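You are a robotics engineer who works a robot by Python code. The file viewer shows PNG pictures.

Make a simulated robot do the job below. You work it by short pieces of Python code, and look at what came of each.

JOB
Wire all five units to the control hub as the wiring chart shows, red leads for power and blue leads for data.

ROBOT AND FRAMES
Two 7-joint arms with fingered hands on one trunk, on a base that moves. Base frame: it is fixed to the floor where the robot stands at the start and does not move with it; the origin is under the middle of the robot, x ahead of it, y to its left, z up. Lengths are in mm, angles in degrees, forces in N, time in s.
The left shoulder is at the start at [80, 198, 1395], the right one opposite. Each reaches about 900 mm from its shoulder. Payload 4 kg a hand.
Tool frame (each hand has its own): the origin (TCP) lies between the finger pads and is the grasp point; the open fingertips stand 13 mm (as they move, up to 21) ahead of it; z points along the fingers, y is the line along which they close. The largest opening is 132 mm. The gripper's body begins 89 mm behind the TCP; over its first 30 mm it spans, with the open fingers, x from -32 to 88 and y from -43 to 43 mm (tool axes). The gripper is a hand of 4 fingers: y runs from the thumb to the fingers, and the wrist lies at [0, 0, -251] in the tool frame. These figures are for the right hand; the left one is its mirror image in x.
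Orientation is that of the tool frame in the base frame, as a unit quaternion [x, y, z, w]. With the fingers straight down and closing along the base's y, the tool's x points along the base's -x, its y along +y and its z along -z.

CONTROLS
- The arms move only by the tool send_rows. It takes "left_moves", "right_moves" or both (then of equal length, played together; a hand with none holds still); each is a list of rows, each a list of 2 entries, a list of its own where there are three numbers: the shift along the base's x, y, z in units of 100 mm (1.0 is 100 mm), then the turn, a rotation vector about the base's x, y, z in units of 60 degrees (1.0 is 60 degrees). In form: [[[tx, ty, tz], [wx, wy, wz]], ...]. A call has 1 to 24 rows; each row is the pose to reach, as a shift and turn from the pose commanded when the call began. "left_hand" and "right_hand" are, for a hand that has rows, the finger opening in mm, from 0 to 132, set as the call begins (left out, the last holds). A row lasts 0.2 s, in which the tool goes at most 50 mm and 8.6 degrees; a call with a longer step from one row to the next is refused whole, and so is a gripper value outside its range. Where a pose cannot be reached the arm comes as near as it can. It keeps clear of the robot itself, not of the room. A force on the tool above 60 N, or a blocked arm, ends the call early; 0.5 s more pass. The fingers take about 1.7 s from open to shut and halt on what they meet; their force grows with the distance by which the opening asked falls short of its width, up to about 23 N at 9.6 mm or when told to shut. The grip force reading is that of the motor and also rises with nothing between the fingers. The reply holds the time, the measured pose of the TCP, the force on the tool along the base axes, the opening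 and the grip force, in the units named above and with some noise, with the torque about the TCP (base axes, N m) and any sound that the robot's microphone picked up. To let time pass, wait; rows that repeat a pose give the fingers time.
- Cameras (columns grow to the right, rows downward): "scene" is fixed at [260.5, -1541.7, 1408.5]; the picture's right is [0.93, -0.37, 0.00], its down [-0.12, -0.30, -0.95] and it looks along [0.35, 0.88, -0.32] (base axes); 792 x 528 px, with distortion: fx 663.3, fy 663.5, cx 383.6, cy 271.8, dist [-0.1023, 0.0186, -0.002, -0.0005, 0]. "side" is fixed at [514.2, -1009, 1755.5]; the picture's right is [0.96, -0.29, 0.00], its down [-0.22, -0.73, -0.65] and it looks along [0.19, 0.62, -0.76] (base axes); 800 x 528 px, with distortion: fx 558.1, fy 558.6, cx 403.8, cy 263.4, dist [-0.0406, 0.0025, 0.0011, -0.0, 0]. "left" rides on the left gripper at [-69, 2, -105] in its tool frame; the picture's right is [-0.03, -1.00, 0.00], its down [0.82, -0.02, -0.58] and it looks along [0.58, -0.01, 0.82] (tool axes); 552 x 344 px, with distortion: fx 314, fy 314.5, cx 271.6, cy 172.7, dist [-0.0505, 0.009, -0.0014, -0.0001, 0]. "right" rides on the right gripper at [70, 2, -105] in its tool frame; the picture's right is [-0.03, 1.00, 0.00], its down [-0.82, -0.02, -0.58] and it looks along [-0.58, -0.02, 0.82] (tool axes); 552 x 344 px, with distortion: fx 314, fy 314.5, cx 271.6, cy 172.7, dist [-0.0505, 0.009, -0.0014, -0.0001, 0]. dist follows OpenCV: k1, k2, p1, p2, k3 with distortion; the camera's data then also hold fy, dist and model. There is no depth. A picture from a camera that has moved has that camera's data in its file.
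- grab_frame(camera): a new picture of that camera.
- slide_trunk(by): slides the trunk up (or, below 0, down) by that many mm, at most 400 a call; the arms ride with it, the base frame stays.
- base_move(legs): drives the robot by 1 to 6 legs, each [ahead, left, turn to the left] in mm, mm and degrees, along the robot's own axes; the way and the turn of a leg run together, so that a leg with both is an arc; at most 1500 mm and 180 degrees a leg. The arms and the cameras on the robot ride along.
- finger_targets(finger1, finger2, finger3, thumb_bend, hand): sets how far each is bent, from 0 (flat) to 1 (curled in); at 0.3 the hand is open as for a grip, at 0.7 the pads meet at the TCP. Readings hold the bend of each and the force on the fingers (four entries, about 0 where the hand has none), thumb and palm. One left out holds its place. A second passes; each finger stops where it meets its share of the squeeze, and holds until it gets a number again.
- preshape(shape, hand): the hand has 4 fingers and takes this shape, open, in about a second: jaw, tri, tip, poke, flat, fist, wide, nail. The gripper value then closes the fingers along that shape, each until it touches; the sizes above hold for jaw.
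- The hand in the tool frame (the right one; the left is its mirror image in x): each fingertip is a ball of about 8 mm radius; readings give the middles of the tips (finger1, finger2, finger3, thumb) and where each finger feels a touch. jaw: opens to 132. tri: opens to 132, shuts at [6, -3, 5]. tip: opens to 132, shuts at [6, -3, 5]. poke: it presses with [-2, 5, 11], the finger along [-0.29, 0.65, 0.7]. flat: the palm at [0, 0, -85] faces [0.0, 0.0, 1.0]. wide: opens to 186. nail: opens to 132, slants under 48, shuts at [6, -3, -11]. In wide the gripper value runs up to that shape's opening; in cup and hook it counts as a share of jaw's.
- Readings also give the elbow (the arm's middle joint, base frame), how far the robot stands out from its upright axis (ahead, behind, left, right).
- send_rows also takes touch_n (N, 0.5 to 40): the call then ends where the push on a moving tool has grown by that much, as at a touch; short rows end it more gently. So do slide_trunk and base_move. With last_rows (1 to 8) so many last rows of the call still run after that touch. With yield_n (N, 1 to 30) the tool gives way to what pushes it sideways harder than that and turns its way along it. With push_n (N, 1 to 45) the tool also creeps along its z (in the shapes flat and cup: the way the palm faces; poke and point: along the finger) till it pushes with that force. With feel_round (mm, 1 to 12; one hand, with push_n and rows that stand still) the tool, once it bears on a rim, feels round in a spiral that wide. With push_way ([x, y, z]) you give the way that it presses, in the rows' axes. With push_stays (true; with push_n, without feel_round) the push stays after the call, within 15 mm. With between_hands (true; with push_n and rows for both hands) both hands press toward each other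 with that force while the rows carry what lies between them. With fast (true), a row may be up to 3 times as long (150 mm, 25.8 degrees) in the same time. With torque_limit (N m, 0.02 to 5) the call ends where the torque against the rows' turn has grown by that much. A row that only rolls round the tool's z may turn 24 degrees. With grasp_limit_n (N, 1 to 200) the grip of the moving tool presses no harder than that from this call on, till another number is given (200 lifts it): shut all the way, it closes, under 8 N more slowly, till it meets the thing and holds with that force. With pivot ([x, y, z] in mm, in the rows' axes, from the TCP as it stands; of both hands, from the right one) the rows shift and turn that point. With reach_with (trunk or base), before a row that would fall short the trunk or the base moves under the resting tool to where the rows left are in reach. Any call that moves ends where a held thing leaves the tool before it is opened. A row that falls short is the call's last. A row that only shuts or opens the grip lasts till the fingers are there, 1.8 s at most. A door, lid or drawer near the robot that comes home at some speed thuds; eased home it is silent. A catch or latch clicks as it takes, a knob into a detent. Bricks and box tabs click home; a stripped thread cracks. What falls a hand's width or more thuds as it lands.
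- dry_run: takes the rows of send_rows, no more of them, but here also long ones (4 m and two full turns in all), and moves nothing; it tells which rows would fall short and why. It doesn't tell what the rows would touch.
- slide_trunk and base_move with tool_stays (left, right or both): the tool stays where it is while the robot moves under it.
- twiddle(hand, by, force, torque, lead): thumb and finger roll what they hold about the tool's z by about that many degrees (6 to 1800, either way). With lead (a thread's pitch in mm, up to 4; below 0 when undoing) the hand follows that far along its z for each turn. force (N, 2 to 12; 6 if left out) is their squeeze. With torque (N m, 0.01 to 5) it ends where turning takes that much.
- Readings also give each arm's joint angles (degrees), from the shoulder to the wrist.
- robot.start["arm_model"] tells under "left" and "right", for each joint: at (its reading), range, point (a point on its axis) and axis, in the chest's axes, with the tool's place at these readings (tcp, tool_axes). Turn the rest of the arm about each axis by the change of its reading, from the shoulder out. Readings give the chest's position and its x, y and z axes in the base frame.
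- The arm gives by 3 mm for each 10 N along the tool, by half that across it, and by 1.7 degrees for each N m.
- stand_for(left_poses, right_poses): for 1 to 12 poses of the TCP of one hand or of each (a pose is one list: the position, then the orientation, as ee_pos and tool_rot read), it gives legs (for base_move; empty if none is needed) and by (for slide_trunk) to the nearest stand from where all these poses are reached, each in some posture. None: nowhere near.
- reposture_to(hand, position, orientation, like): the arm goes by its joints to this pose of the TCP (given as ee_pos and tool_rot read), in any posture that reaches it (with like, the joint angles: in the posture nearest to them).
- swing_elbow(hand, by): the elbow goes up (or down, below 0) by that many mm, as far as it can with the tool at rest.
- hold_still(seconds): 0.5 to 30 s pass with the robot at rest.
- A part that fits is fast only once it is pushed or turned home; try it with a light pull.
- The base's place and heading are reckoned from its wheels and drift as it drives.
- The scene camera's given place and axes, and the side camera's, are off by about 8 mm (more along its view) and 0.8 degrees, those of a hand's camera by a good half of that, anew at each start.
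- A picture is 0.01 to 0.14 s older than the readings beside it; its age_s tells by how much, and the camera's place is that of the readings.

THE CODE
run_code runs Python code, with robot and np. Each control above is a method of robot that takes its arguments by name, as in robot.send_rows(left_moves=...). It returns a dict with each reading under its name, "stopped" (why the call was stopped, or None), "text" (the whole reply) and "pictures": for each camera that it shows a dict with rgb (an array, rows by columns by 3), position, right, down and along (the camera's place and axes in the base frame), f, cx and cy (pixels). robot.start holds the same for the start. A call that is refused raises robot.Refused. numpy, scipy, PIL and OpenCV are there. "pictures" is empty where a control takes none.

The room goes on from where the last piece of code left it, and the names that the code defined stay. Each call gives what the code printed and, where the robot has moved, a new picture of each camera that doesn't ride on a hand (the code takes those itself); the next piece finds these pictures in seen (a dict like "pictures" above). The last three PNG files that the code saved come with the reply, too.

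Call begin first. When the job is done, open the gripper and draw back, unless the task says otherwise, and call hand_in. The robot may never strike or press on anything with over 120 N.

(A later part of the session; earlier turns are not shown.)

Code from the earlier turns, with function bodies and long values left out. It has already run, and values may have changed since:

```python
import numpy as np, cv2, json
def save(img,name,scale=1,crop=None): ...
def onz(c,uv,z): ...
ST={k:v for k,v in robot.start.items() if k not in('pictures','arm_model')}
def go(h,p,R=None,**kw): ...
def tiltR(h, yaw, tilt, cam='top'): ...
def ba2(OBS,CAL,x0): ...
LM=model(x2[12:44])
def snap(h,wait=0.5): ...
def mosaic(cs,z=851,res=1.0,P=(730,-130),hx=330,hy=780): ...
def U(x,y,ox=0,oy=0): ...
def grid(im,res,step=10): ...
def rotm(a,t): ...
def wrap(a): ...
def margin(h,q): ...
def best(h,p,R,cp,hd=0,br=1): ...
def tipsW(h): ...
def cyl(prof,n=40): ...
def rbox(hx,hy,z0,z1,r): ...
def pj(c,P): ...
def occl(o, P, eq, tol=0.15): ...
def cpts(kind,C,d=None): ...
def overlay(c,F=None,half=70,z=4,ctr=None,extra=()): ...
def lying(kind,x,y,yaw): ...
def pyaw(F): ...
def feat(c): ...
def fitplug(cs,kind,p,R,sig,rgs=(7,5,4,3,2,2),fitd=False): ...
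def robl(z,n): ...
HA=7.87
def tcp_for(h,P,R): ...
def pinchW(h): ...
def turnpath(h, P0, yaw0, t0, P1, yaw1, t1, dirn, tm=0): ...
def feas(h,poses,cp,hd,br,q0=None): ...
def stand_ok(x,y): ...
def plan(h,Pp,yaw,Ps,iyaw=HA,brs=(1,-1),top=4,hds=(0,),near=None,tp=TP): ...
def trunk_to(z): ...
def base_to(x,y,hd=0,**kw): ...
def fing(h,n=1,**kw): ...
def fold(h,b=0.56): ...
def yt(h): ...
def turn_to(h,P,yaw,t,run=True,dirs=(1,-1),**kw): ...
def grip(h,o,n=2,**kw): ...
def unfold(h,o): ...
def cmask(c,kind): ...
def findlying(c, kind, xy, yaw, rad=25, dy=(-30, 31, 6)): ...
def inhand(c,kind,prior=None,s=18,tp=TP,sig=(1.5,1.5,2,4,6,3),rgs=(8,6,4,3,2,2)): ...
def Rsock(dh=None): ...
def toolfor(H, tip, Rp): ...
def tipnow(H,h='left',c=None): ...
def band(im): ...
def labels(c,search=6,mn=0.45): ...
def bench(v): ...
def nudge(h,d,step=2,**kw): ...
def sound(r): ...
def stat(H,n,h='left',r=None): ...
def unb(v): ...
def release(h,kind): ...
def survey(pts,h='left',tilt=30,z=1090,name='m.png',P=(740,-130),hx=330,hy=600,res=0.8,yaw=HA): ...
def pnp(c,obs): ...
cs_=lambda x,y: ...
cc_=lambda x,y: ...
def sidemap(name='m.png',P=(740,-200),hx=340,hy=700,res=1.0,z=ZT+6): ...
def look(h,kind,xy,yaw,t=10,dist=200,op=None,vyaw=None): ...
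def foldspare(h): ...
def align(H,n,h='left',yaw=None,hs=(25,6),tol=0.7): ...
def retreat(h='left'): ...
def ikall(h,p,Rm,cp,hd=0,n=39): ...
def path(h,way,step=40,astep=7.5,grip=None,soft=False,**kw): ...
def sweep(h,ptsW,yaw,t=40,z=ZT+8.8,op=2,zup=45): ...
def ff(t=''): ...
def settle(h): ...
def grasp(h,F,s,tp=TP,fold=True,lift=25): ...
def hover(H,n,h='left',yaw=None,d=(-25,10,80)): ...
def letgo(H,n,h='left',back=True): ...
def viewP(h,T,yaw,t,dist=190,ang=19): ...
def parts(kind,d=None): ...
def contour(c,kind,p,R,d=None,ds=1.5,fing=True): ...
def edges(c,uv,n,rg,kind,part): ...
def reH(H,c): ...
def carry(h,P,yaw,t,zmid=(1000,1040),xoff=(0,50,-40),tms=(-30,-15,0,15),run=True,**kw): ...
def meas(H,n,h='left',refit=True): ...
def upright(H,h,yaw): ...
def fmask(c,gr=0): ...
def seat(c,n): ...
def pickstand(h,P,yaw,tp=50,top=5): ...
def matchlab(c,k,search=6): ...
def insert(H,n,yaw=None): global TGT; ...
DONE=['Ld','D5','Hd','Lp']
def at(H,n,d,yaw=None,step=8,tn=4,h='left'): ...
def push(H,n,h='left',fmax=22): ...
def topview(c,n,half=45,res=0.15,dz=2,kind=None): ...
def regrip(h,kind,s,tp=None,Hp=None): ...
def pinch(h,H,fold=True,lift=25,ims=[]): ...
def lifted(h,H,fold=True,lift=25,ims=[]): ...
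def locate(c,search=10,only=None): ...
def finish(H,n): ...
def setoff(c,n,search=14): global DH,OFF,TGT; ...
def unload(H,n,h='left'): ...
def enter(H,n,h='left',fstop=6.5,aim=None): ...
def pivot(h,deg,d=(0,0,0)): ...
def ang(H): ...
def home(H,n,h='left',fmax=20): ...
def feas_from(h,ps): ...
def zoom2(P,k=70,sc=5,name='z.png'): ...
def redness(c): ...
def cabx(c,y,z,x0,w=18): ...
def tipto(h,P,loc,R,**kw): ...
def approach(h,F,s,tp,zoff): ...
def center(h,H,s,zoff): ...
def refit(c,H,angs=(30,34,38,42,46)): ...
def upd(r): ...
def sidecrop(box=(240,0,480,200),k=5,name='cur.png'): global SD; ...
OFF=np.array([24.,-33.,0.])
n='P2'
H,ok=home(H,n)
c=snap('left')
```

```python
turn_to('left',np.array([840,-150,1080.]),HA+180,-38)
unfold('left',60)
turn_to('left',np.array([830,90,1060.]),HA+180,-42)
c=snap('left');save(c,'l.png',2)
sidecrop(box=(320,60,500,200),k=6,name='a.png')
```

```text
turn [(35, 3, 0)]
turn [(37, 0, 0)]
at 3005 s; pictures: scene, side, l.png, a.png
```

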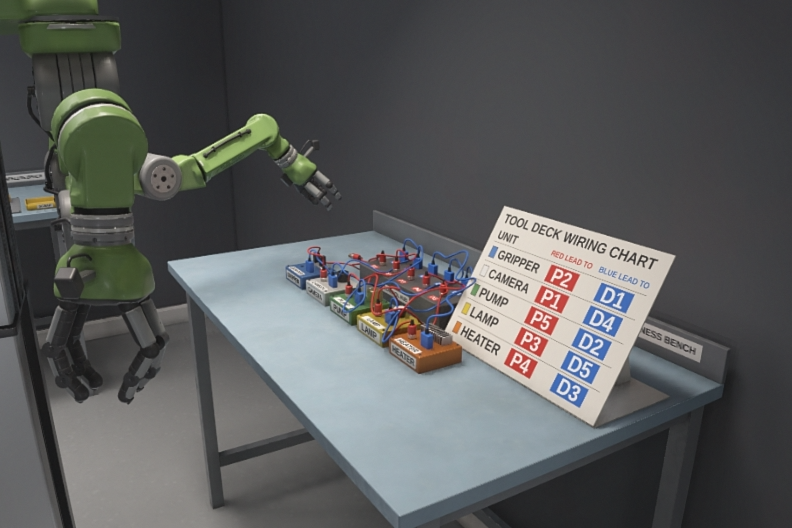

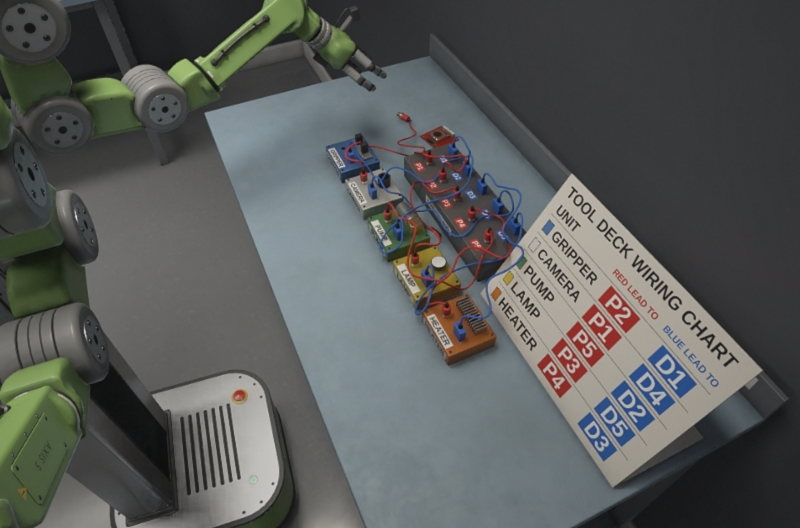

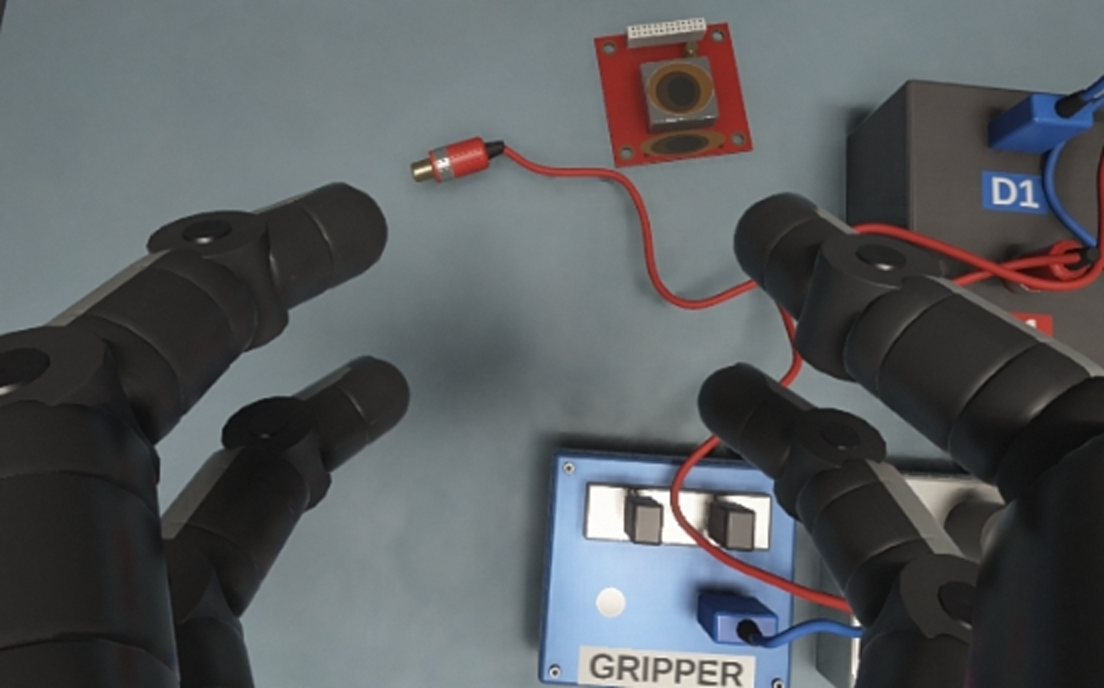

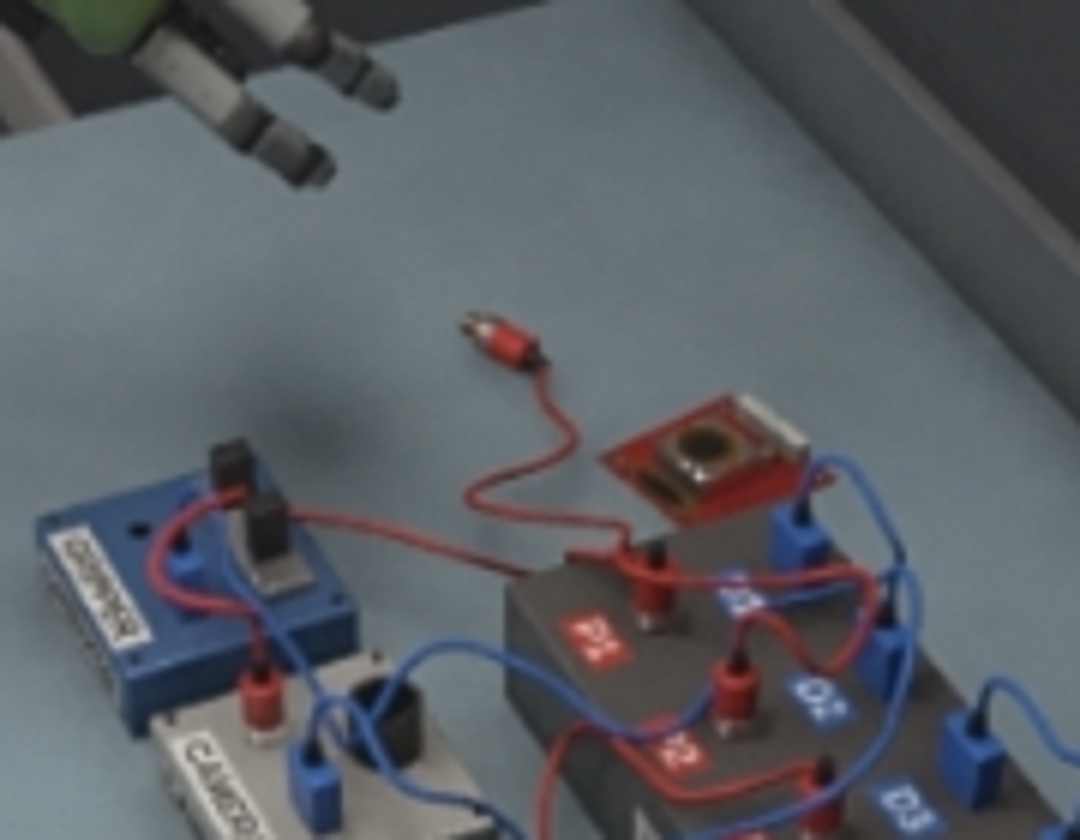

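```python
setoff(c,'Gp');print(OFF)
p0=onz(c,(486/2,157/2),859);p1=onz(c,(414/2,172/2),859)
print(p0,p1,p0-OFF,np.degrees(np.arctan2(*(p1-p0)[1::-1])))
```

```text
seen {}
labels {'D1': ([26.65, -38.84], 0.77)}
OFF [ 33.57 -28.28   0.  ] DH -2.9
[ 33.57 -28.28   0.  ]
[925.57 134.38 859.  ] [911.81 169.16 859.  ] [892.   162.66 859.  ] 111.59595836963541
(h, P, yaw, tp=50, top=5)
at 3005 s; pictures: none, as the robot has not moved
```

```python
Pp=np.array([922.,143,859])
for tp in (10,20,30):
    print(tp);pickstand('left',Pp,111.6,tp,6)
print('put')
for P,y in (([780,170,859],125),([760,190,859],120),([800,200,859],112)):
    print(P,y);pickstand('left',np.array(P,float),y,52,6)
```

```text
10
[(32, 300, -290, 1280), (26, 300, -290, 1330), (21, 300, -360, 1280)]
20
[(33, 300, -290, 1280), (26, 300, -290, 1330), (23, 300, -360, 1280)]
30
[(27, 300, -290, 1280), (9, 300, -290, 1330)]
put
[780, 170, 859] 125
[(31, 300, -360, 1330), (27, 300, -430, 1280), (27, 300, -290, 1380), (26, 300, -290, 1330), (24, 250, -360, 1280), (24, 250, -290, 1280)]
[760, 190, 859] 120
[(37, 300, -290, 1380), (33, 300, -430, 1280), (33, 300, -360, 1330), (31, 300, -430, 1330), (29, 250, -290, 1330), (29, 250, -150, 1380)]
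[800, 200, 859] 112
[(37, 300, -360, 1330), (36, 300, -290, 1330), (35, 300, -290, 1380), (34, 300, -360, 1280), (33, 300, -430, 1280), (32, 250, -360, 1280)]
at 3005 s; pictures: none, as the robot has not moved
```

```python
unfold('left',32)
turn_to('left',np.array([800,60,1150.]),HA+180,-35)
base_to(298,-295)
trunk_to(1305)
T=np.array([918.,152,858.])
carry('left',viewP('left',T,111.6,20)+[0,0,70],111.6,20,zmid=(1070,1110))
c=snap('left');save(c,'l.png',2)
```

```text
turn [(37, 0, 0)]
base [302.5, -294.4, -0.8] chest [308.1, -296.9, 1372.1]
carry [[19.1, -76.3, -15.0, 1070.0, 50.0, -0.2], [18.4, -76.3, -30.0, 1070.0, 50.0, -0.2]]
at 3022 s; pictures: scene, side, l.png
```

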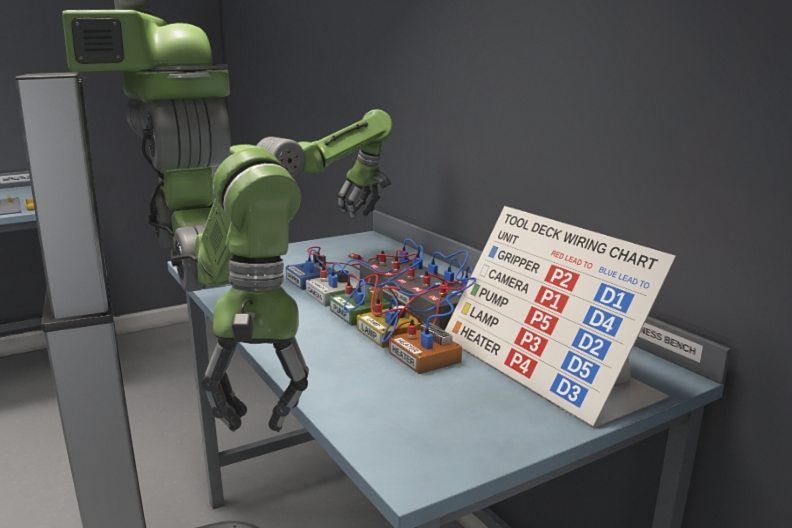

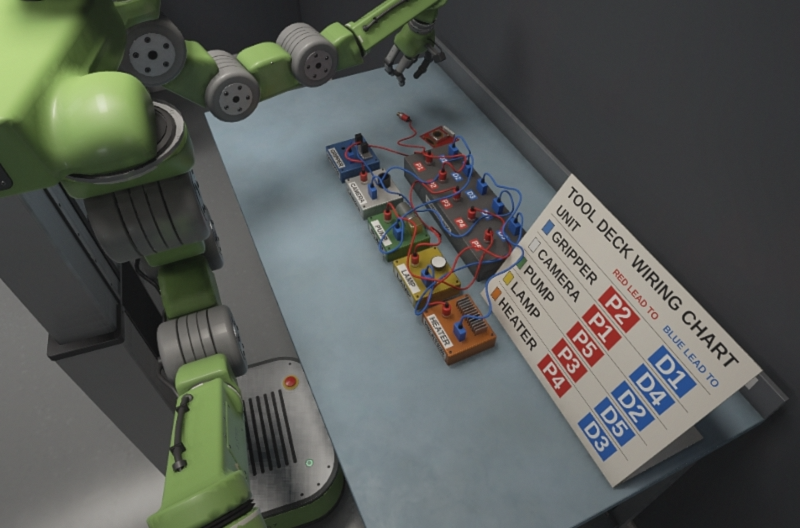

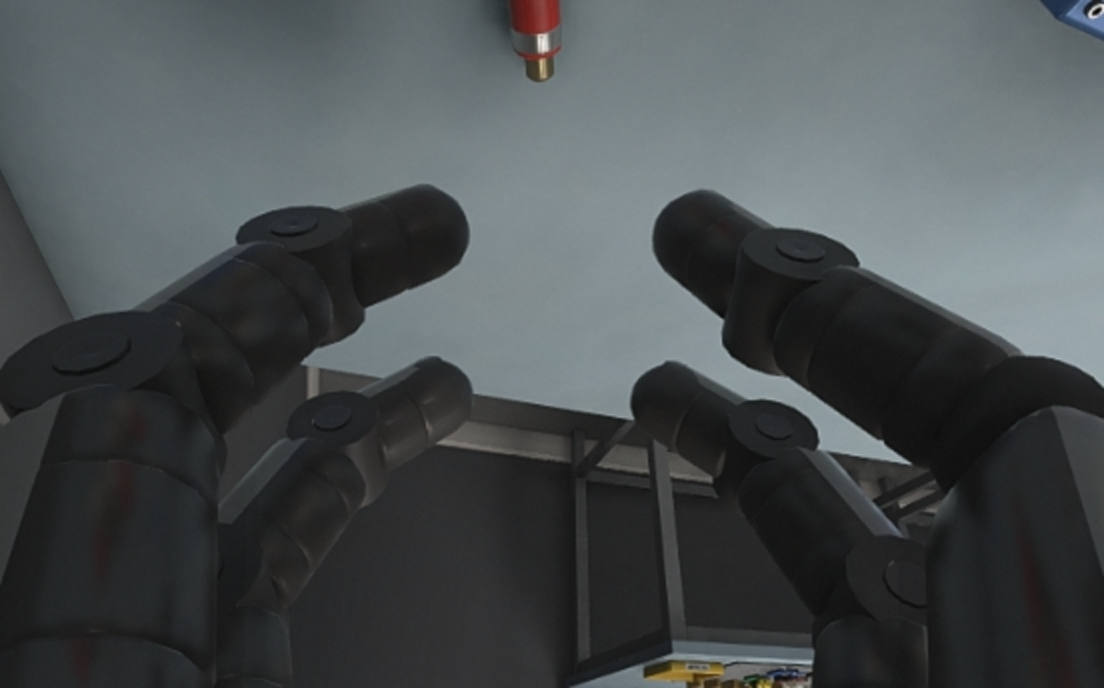

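```python
print(ST['right_ee_pos'],ST['left_elbow'],ST['right_elbow'])
F=look('left','red',(T-OFF)[:2],111.6,t=20,op=32)
print(F['p'],pyaw(F),F['score'],F['good'])
save(F['c'],'a.png',2)
H=approach('left',F,18,24,-0.5)
```

```text
[372.4, -885.6, 1026.1] [660.0, -23.8, 1184.8] [383.2, -586.7, 1130.0]
turn [(22, 0, 0)]
lying [917.84 161.31 859.29] 116.6 score 0.89 0.31 0.75
[917.84 161.31 859.29] 116.57129483459961 0.89 0.75
turn [(28, 5, 0)]
pre [ 1.05 -0.33  1.25] 116.5 0.45 0.62
down False [-0.31  0.36 -1.29] [0.9, 0.0, 0.0, 0.0, 1.1, 0.1]
inhand pinch in plug [ -0.57  -0.78 -15.63] ang 66.6 side 0.1 roll 0.4 0.43 0.66 [0.18 0.03 0.22 0.13 0.2  1.75]
inhand pinch in plug [ -1.52   0.08 -17.64] ang 66.9 side 0.2 roll -0.7 0.48 0.65 [0.19 0.03 0.23 0.14 0.22 1.8 ]
inhand pinch in plug [ -1.23   0.05 -18.02] ang 66.8 side 0.2 roll -2.0 0.46 0.64 [0.19 0.03 0.24 0.15 0.22 1.76]
inhand pinch in plug [ -1.35  -0.06 -18.87] ang 66.9 side 0.2 roll -2.0 0.51 0.61 [0.18 0.03 0.23 0.14 0.22 1.78]
inhand pinch in plug [ -1.22  -0.69 -18.64] ang 66.9 side 0.2 roll -1.0 0.46 0.63 [0.18 0.03 0.23 0.14 0.22 1.79]
tip on table, up
tip on table, up
tip on table, up
[927.21 143.03 861.02] [-0.01, -0.78, 2.44] [2.2, 0.0, 0.1, 0.0, 0.0, 0.0] [[948.26 153.93 861.21]
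 [905.81 132.4  861.67]]
at 3040 s; pictures: scene, side, a.png, l.png, o.png
```

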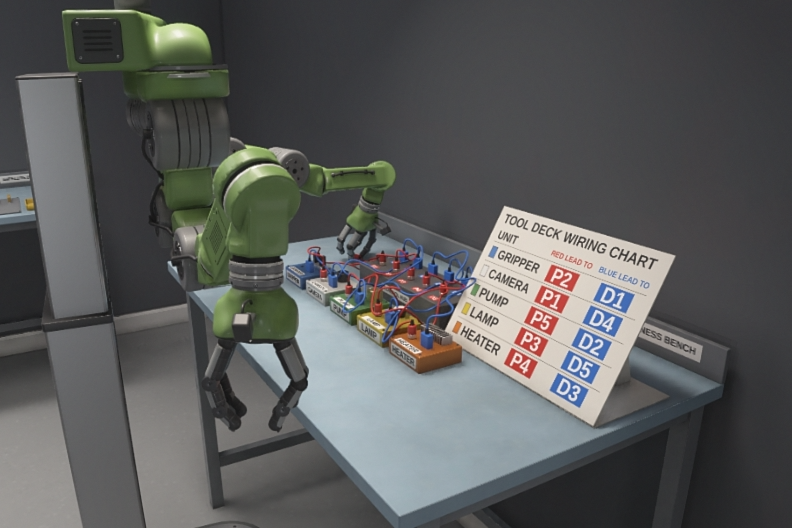

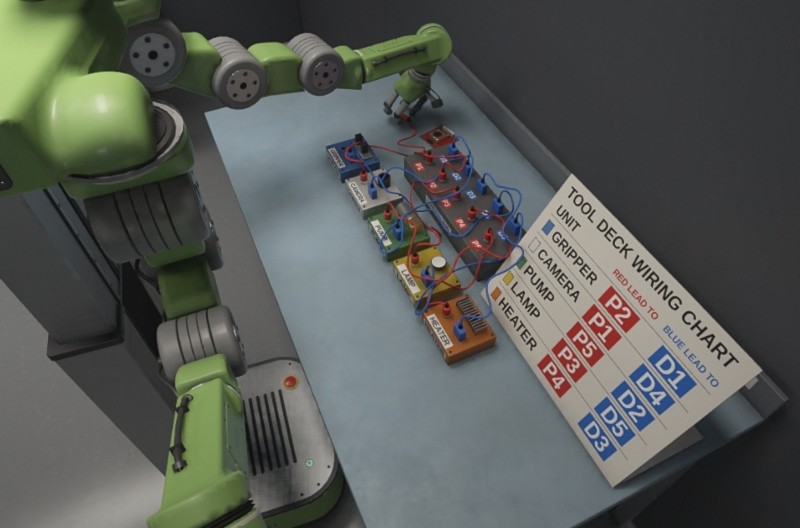

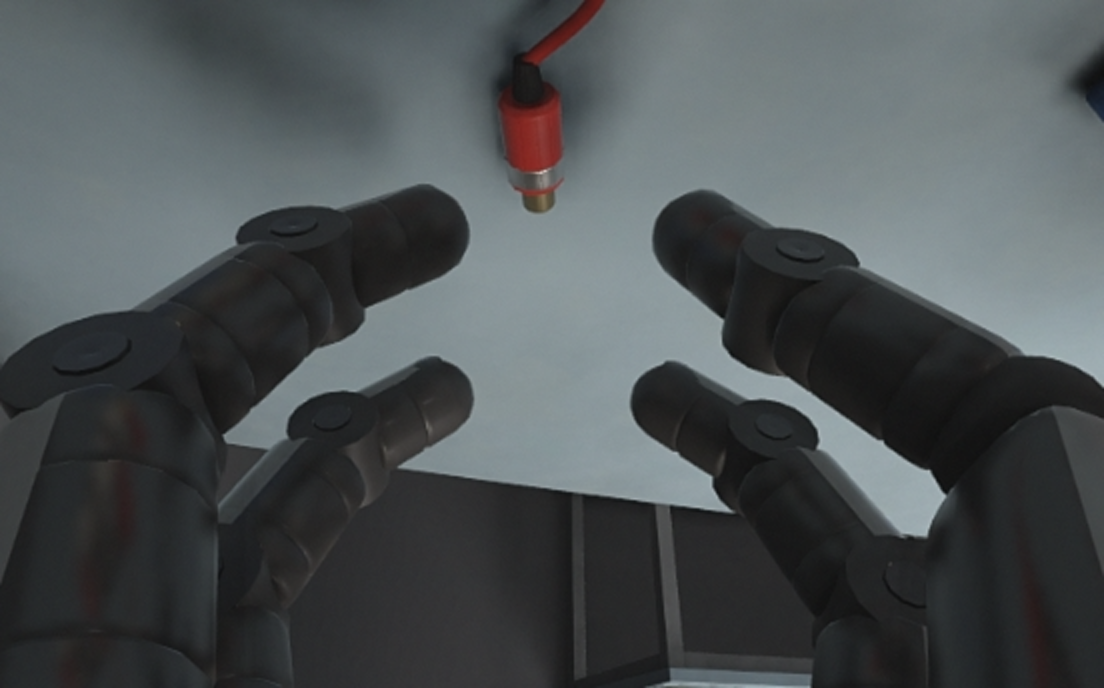

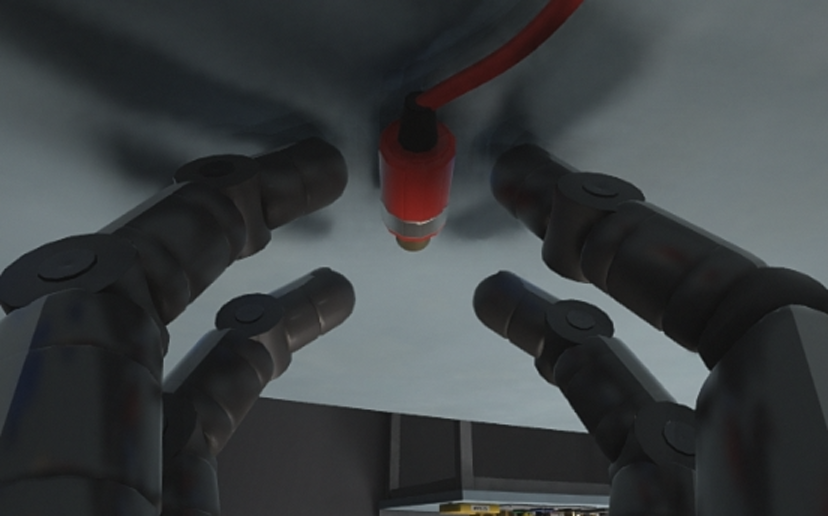

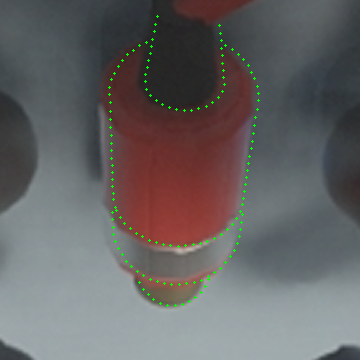

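```python
r=nudge('left',[0,0,0.8],step=1);upd(robot.hold_still(seconds=0.5));print(ST['left_finger forces'],pinchW('left'))
for o in (16,12,8,4,0):
    grip('left',o,3);upd(robot.hold_still(seconds=0.8));print(o,ST['left_finger forces'],ST['left_opening'])
c=snap('left');save(c,'l.png',1.5)
```

```text
[2.3, 0.1, 0.1, 0.0, 0.0, 0.0] [927.21 143.13 861.02]
16 [1.0, 0.1, 0.0, 0.1, 1.5, 0.0] 14.4
12 [2.6, 0.0, 0.0, 0.1, 2.5, 0.0] 14.0
8 [4.7, 0.0, 0.0, 0.0, 4.6, 0.0] 12.0
4 [7.9, 0.0, 0.0, 0.0, 7.8, 0.0] 11.3
0 [9.7, 0.0, 0.1, 0.1, 9.6, 0.0] 11.1
at 3051 s; pictures: scene, side, l.png
```

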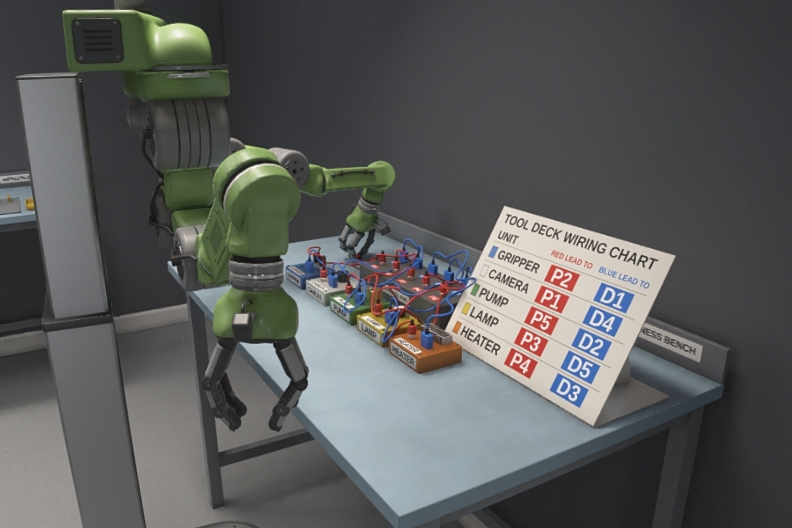

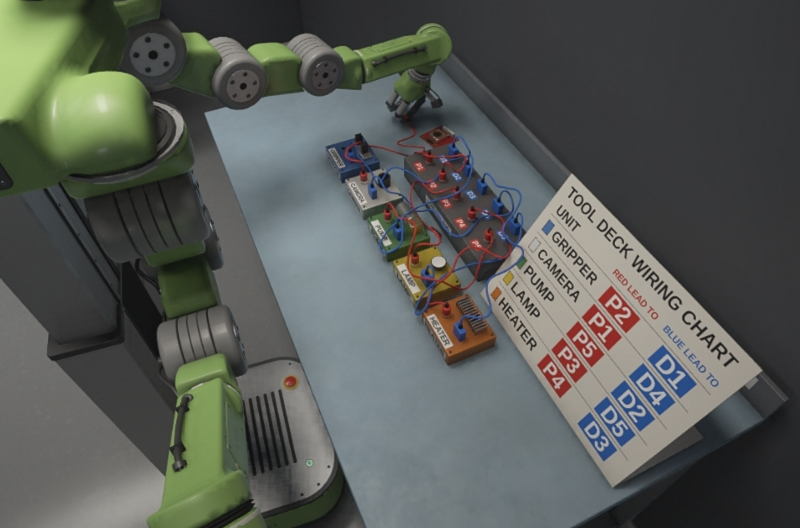

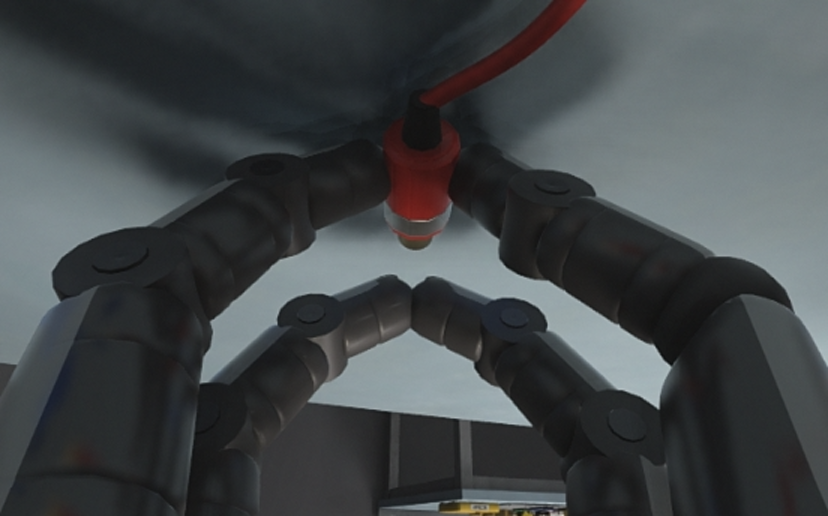

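```python
r=nudge('left',[0,0,5],step=1);upd(robot.hold_still(seconds=0.5));print(ST['left_finger forces'],pinchW('left'))
R1=tiltR('left',116,24,'low')
r=go('left',tcp_for('left',np.array([880,185,866.]),R1),R1,step=6,touch_n=4,soft=True);print(r['stopped'],ST['left_finger forces'],ST['left_wrist_force'])
c=snap('left');save(c,'a.png',1.5)
R1=tiltR('left',117,24,'low')
r=go('left',tcp_for('left',np.array([810,200,866.]),R1),R1,step=6,touch_n=4,soft=True);print(r['stopped'],ST['left_finger forces'],ST['left_wrist_force'])
c=snap('left');save(c,'l.png',1.5)
sidecrop(box=(320,60,500,200),k=6,name='b.png')
```

```text
[9.7, 0.0, 0.1, 0.0, 9.7, 0.0] [925.16 145.12 867.12]
None [9.7, 0.0, 0.0, 0.1, 9.8, 0.1] [0.7, -0.3, -0.1]
None [10.1, 0.0, 0.2, 0.0, 10.1, 0.0] [1.3, -0.2, -0.2]
at 3060 s; pictures: scene, side, a.png, l.png, b.png
```

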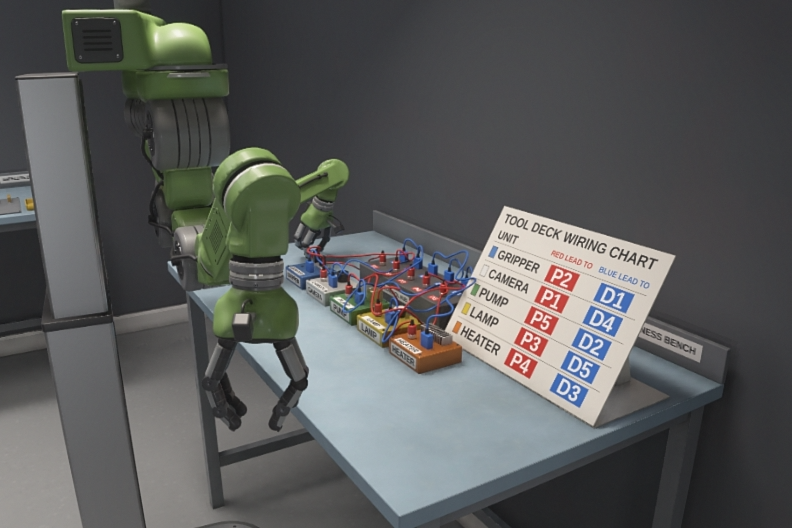

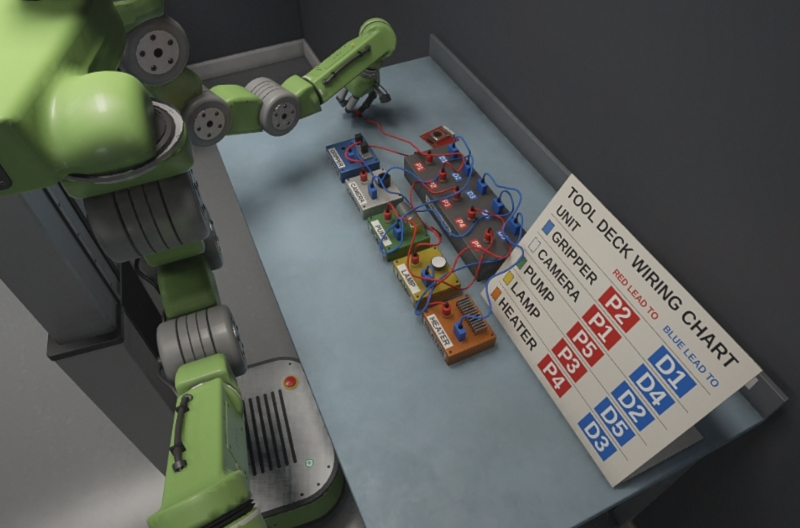

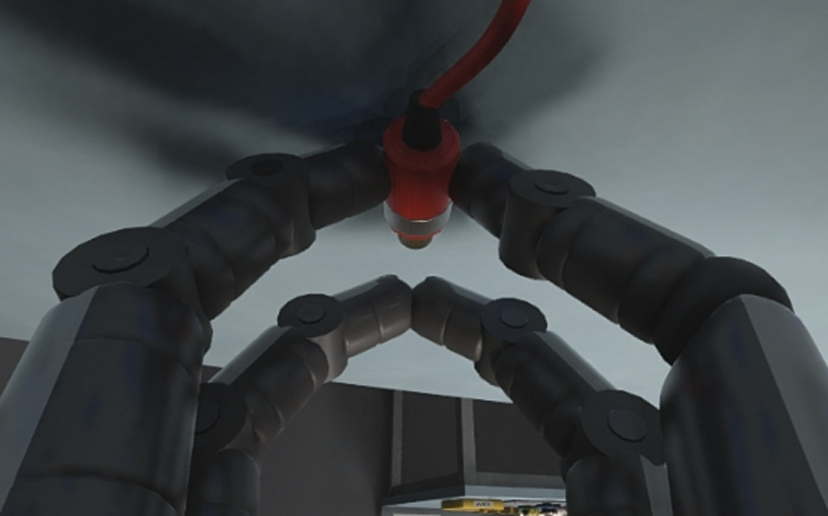

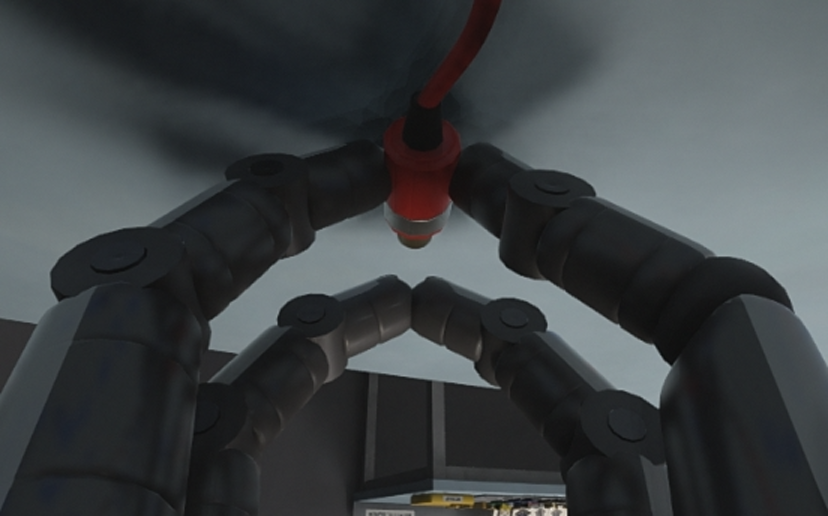

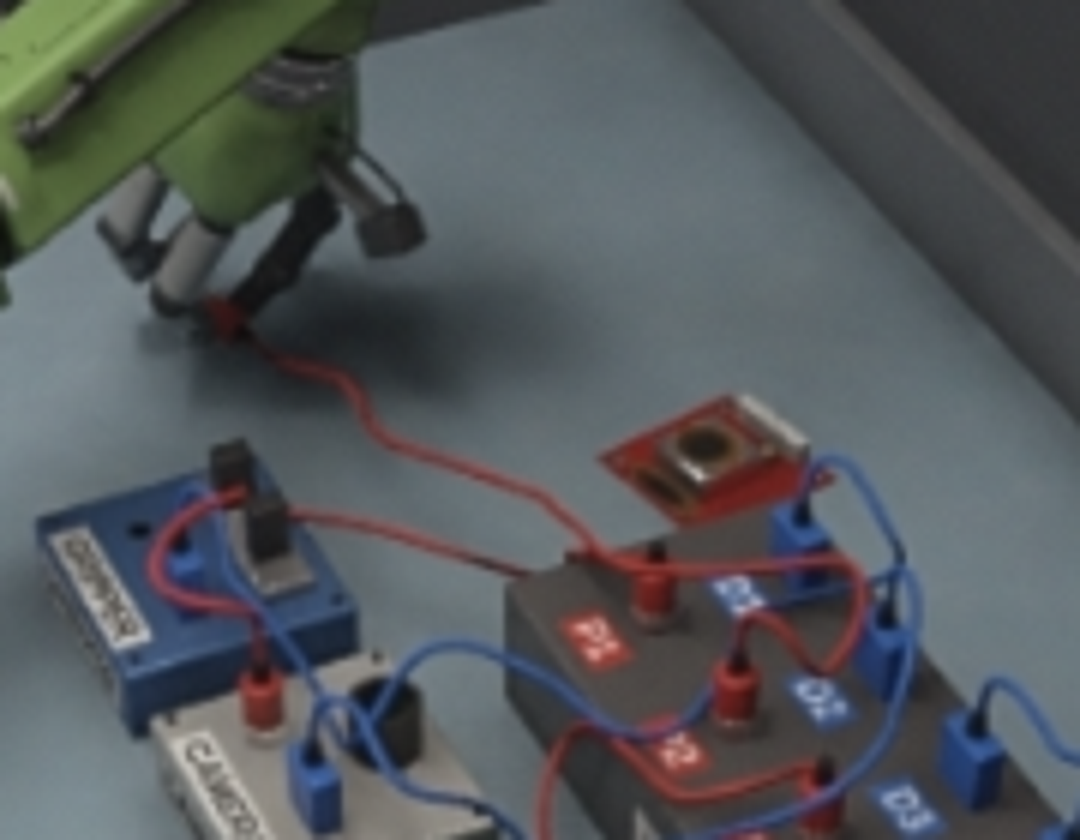

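```python
R1=tiltR('left',117,24,'low')
r=go('left',tcp_for('left',np.array([814,186,865.]),R1),R1,step=4,touch_n=4,soft=True)
r=go('left',tcp_for('left',np.array([814,186,861.5]),R1),R1,step=1,touch_n=2,soft=True);print(r['stopped'],ST['left_finger forces'],pinchW('left'))
grip('left',20,3);upd(robot.hold_still(seconds=0.8))
grip('left',32,3);upd(robot.hold_still(seconds=0.8))
c=snap('left');save(c,'a.png',1.5)
r=nudge('left',[0,0,30],step=5)
T=np.array([806.,202,858])
F=look('left','red',(T-OFF)[:2],117,t=25,op=32)
print(F['p'],pyaw(F),F['score'],F['good'])
save(F['c'],'l.png',1.5)
sidecrop(box=(320,60,500,200),k=6,name='b.png')
```

```text
None [10.0, 0.0, 0.0, 0.1, 9.9, 0.1] [813.08 184.59 860.61]
turn [(26, 0, 0)]
lying [810.87 189.21 859.21] 102.7 score 0.32 0.62 0.26
Traceback (most recent call last):
  File "code247", line 9, in <module>
    F=look('left','red',(T-OFF)[:2],117,t=25,op=32)
  File "code45", line 9, in look
    save(c,'l.png',1.5);save(overlay(c,F),'o.png');raise Halt('poor fit')
                                                   ^^^^^^^^^^^^^^^^^^^^^^
Halt: poor fit
at 3072 s; pictures: scene, side, a.png, l.png, o.png
```

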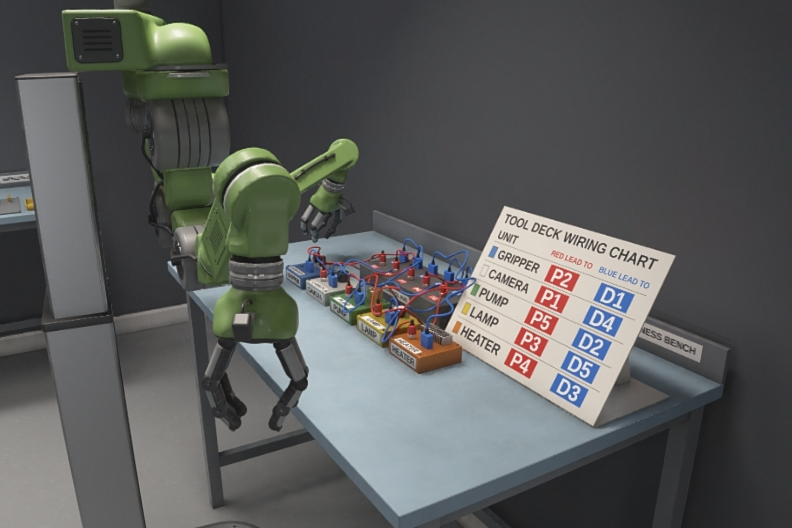

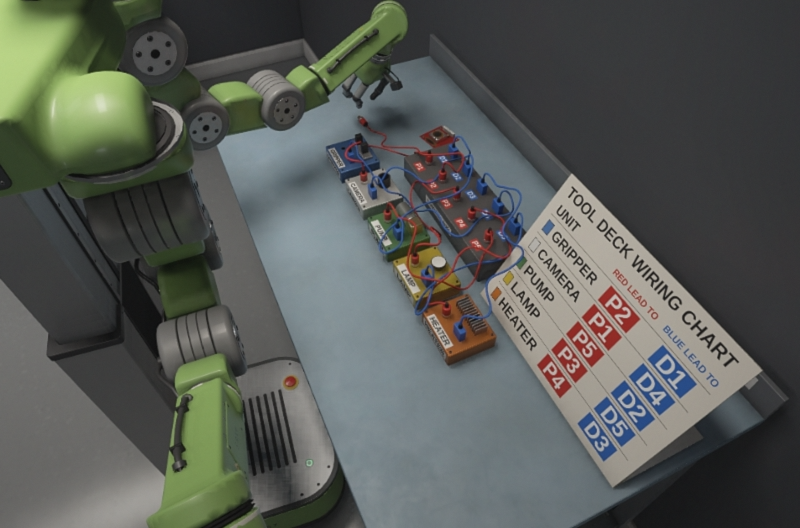

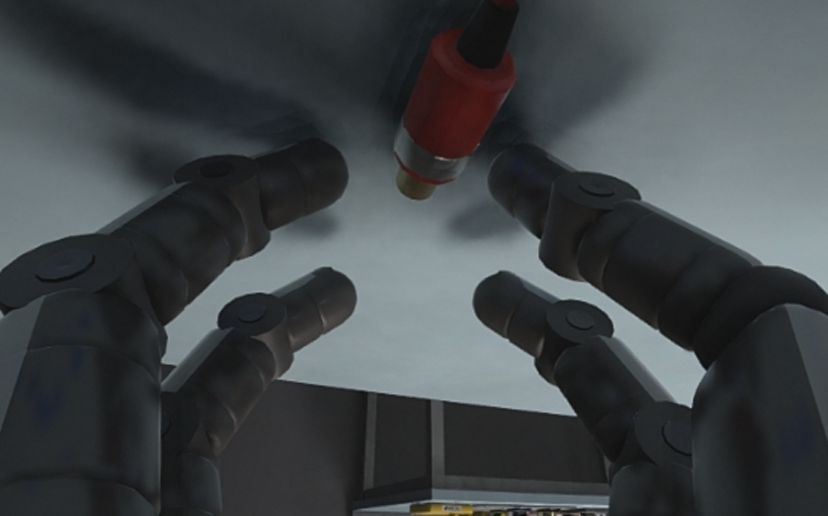

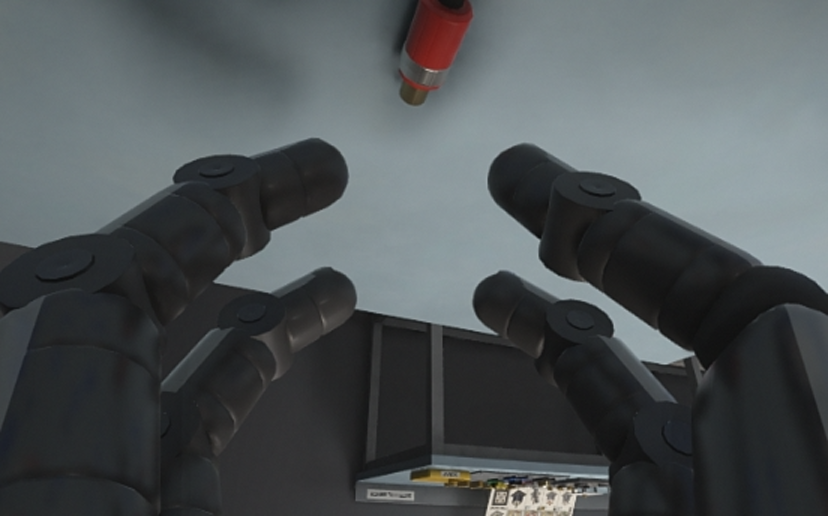

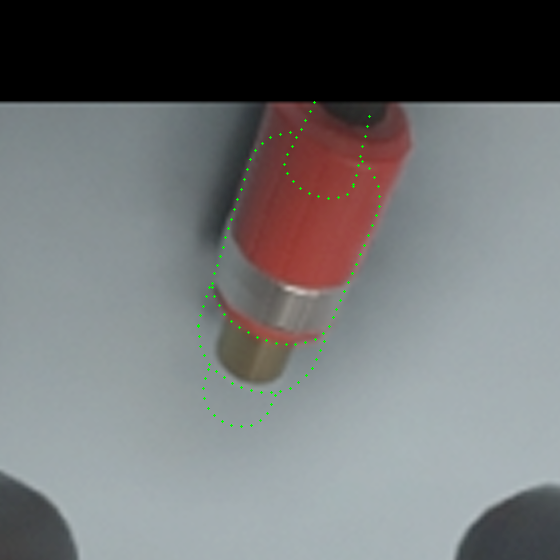

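```python
T=np.array([814.,172,858])
F=look('left','red',(T-OFF)[:2],103,t=25,op=32)
print(F['p'],pyaw(F),F['score'],F['good'])
save(F['c'],'l.png',1.5)
sidecrop(box=(320,60,500,200),k=6,name='b.png')
```

```text
turn [(22, -14, 0)]
lying [812.91 182.28 858.64] 101.3 score 0.88 0.27 0.74
[812.91 182.28 858.64] 101.2562935116779 0.88 0.74
at 3075 s; pictures: scene, side, l.png, b.png
```

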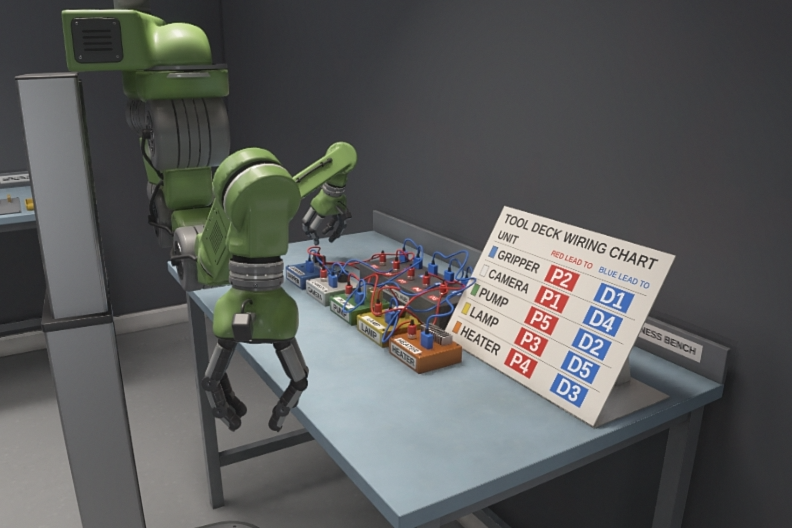

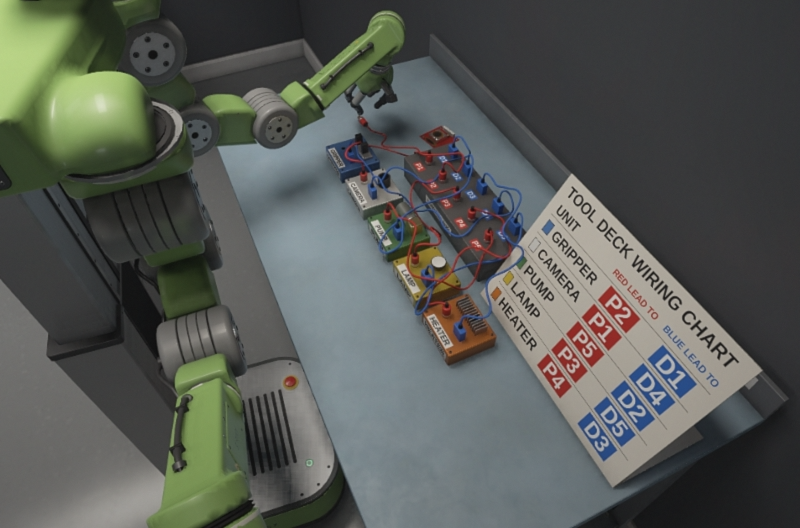

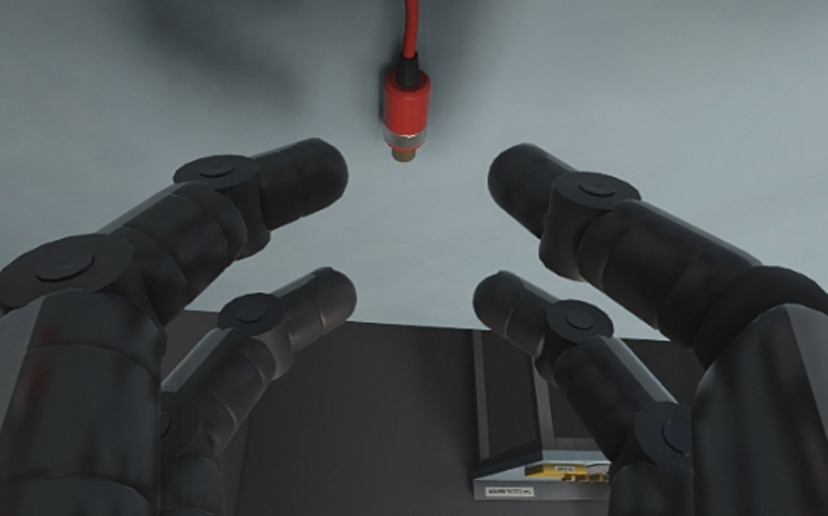

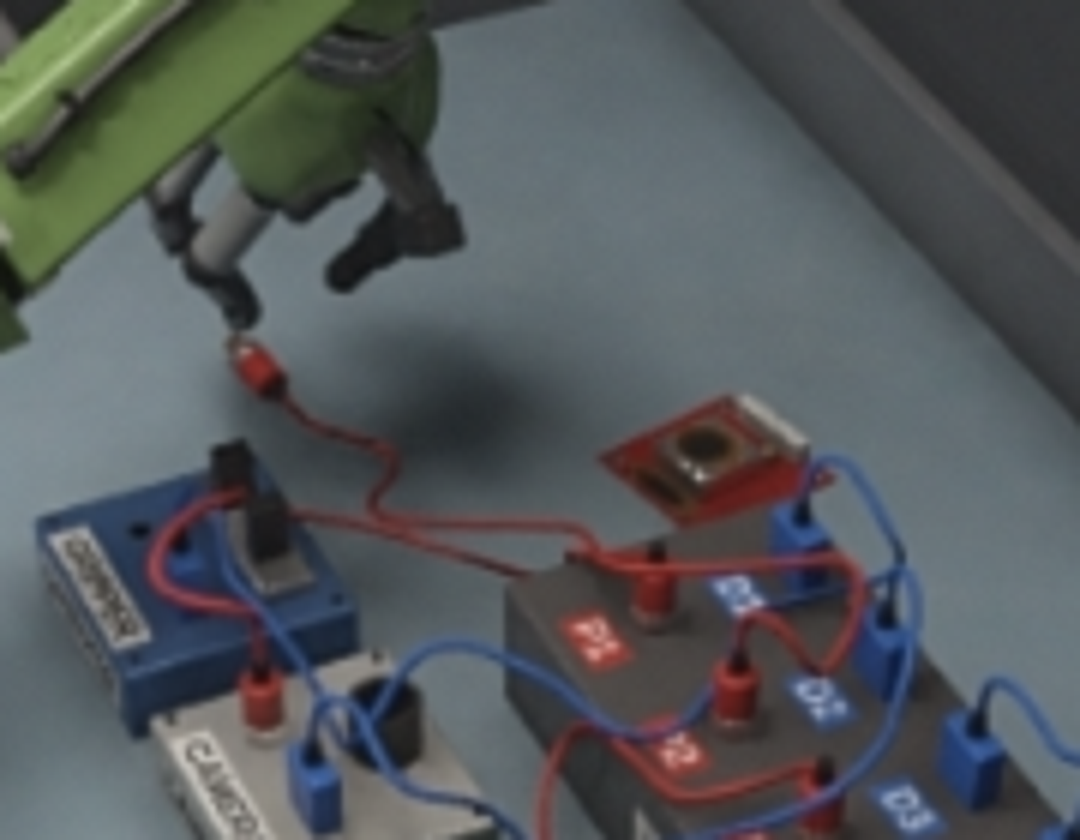

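```python
H=approach('left',F,20,52,-0.8)
sidecrop(box=(320,60,500,200),k=6,name='b.png')
```

```text
turn [(30, -2, 0)]
pre [ 0.93 -1.18  0.88] 101.0 0.45 0.79
down False [ 1.44 -2.12 -0.55] [0.0, 0.1, 0.0, 0.0, 0.0, 0.0]
inhand pinch in plug [ -1.29  -1.09 -19.41] ang 37.7 side 0.0 roll -0.7 0.47 0.79 [0.06 0.04 0.29 0.22 0.25 1.72]
inhand pinch in plug [ -0.53  -0.52 -20.46] ang 37.7 side -0.1 roll 0.1 0.48 0.82 [0.06 0.05 0.29 0.24 0.24 1.69]
tip on table, up
[817.21 162.19 861.24] [-0.46, 0.02, -0.36] [0.0, 0.0, 0.0, 0.0, 0.0, 0.0] [[841.19 166.7  861.19]
 [793.42 157.25 860.88]]
at 3085 s; pictures: scene, side, l.png, o.png, b.png
```

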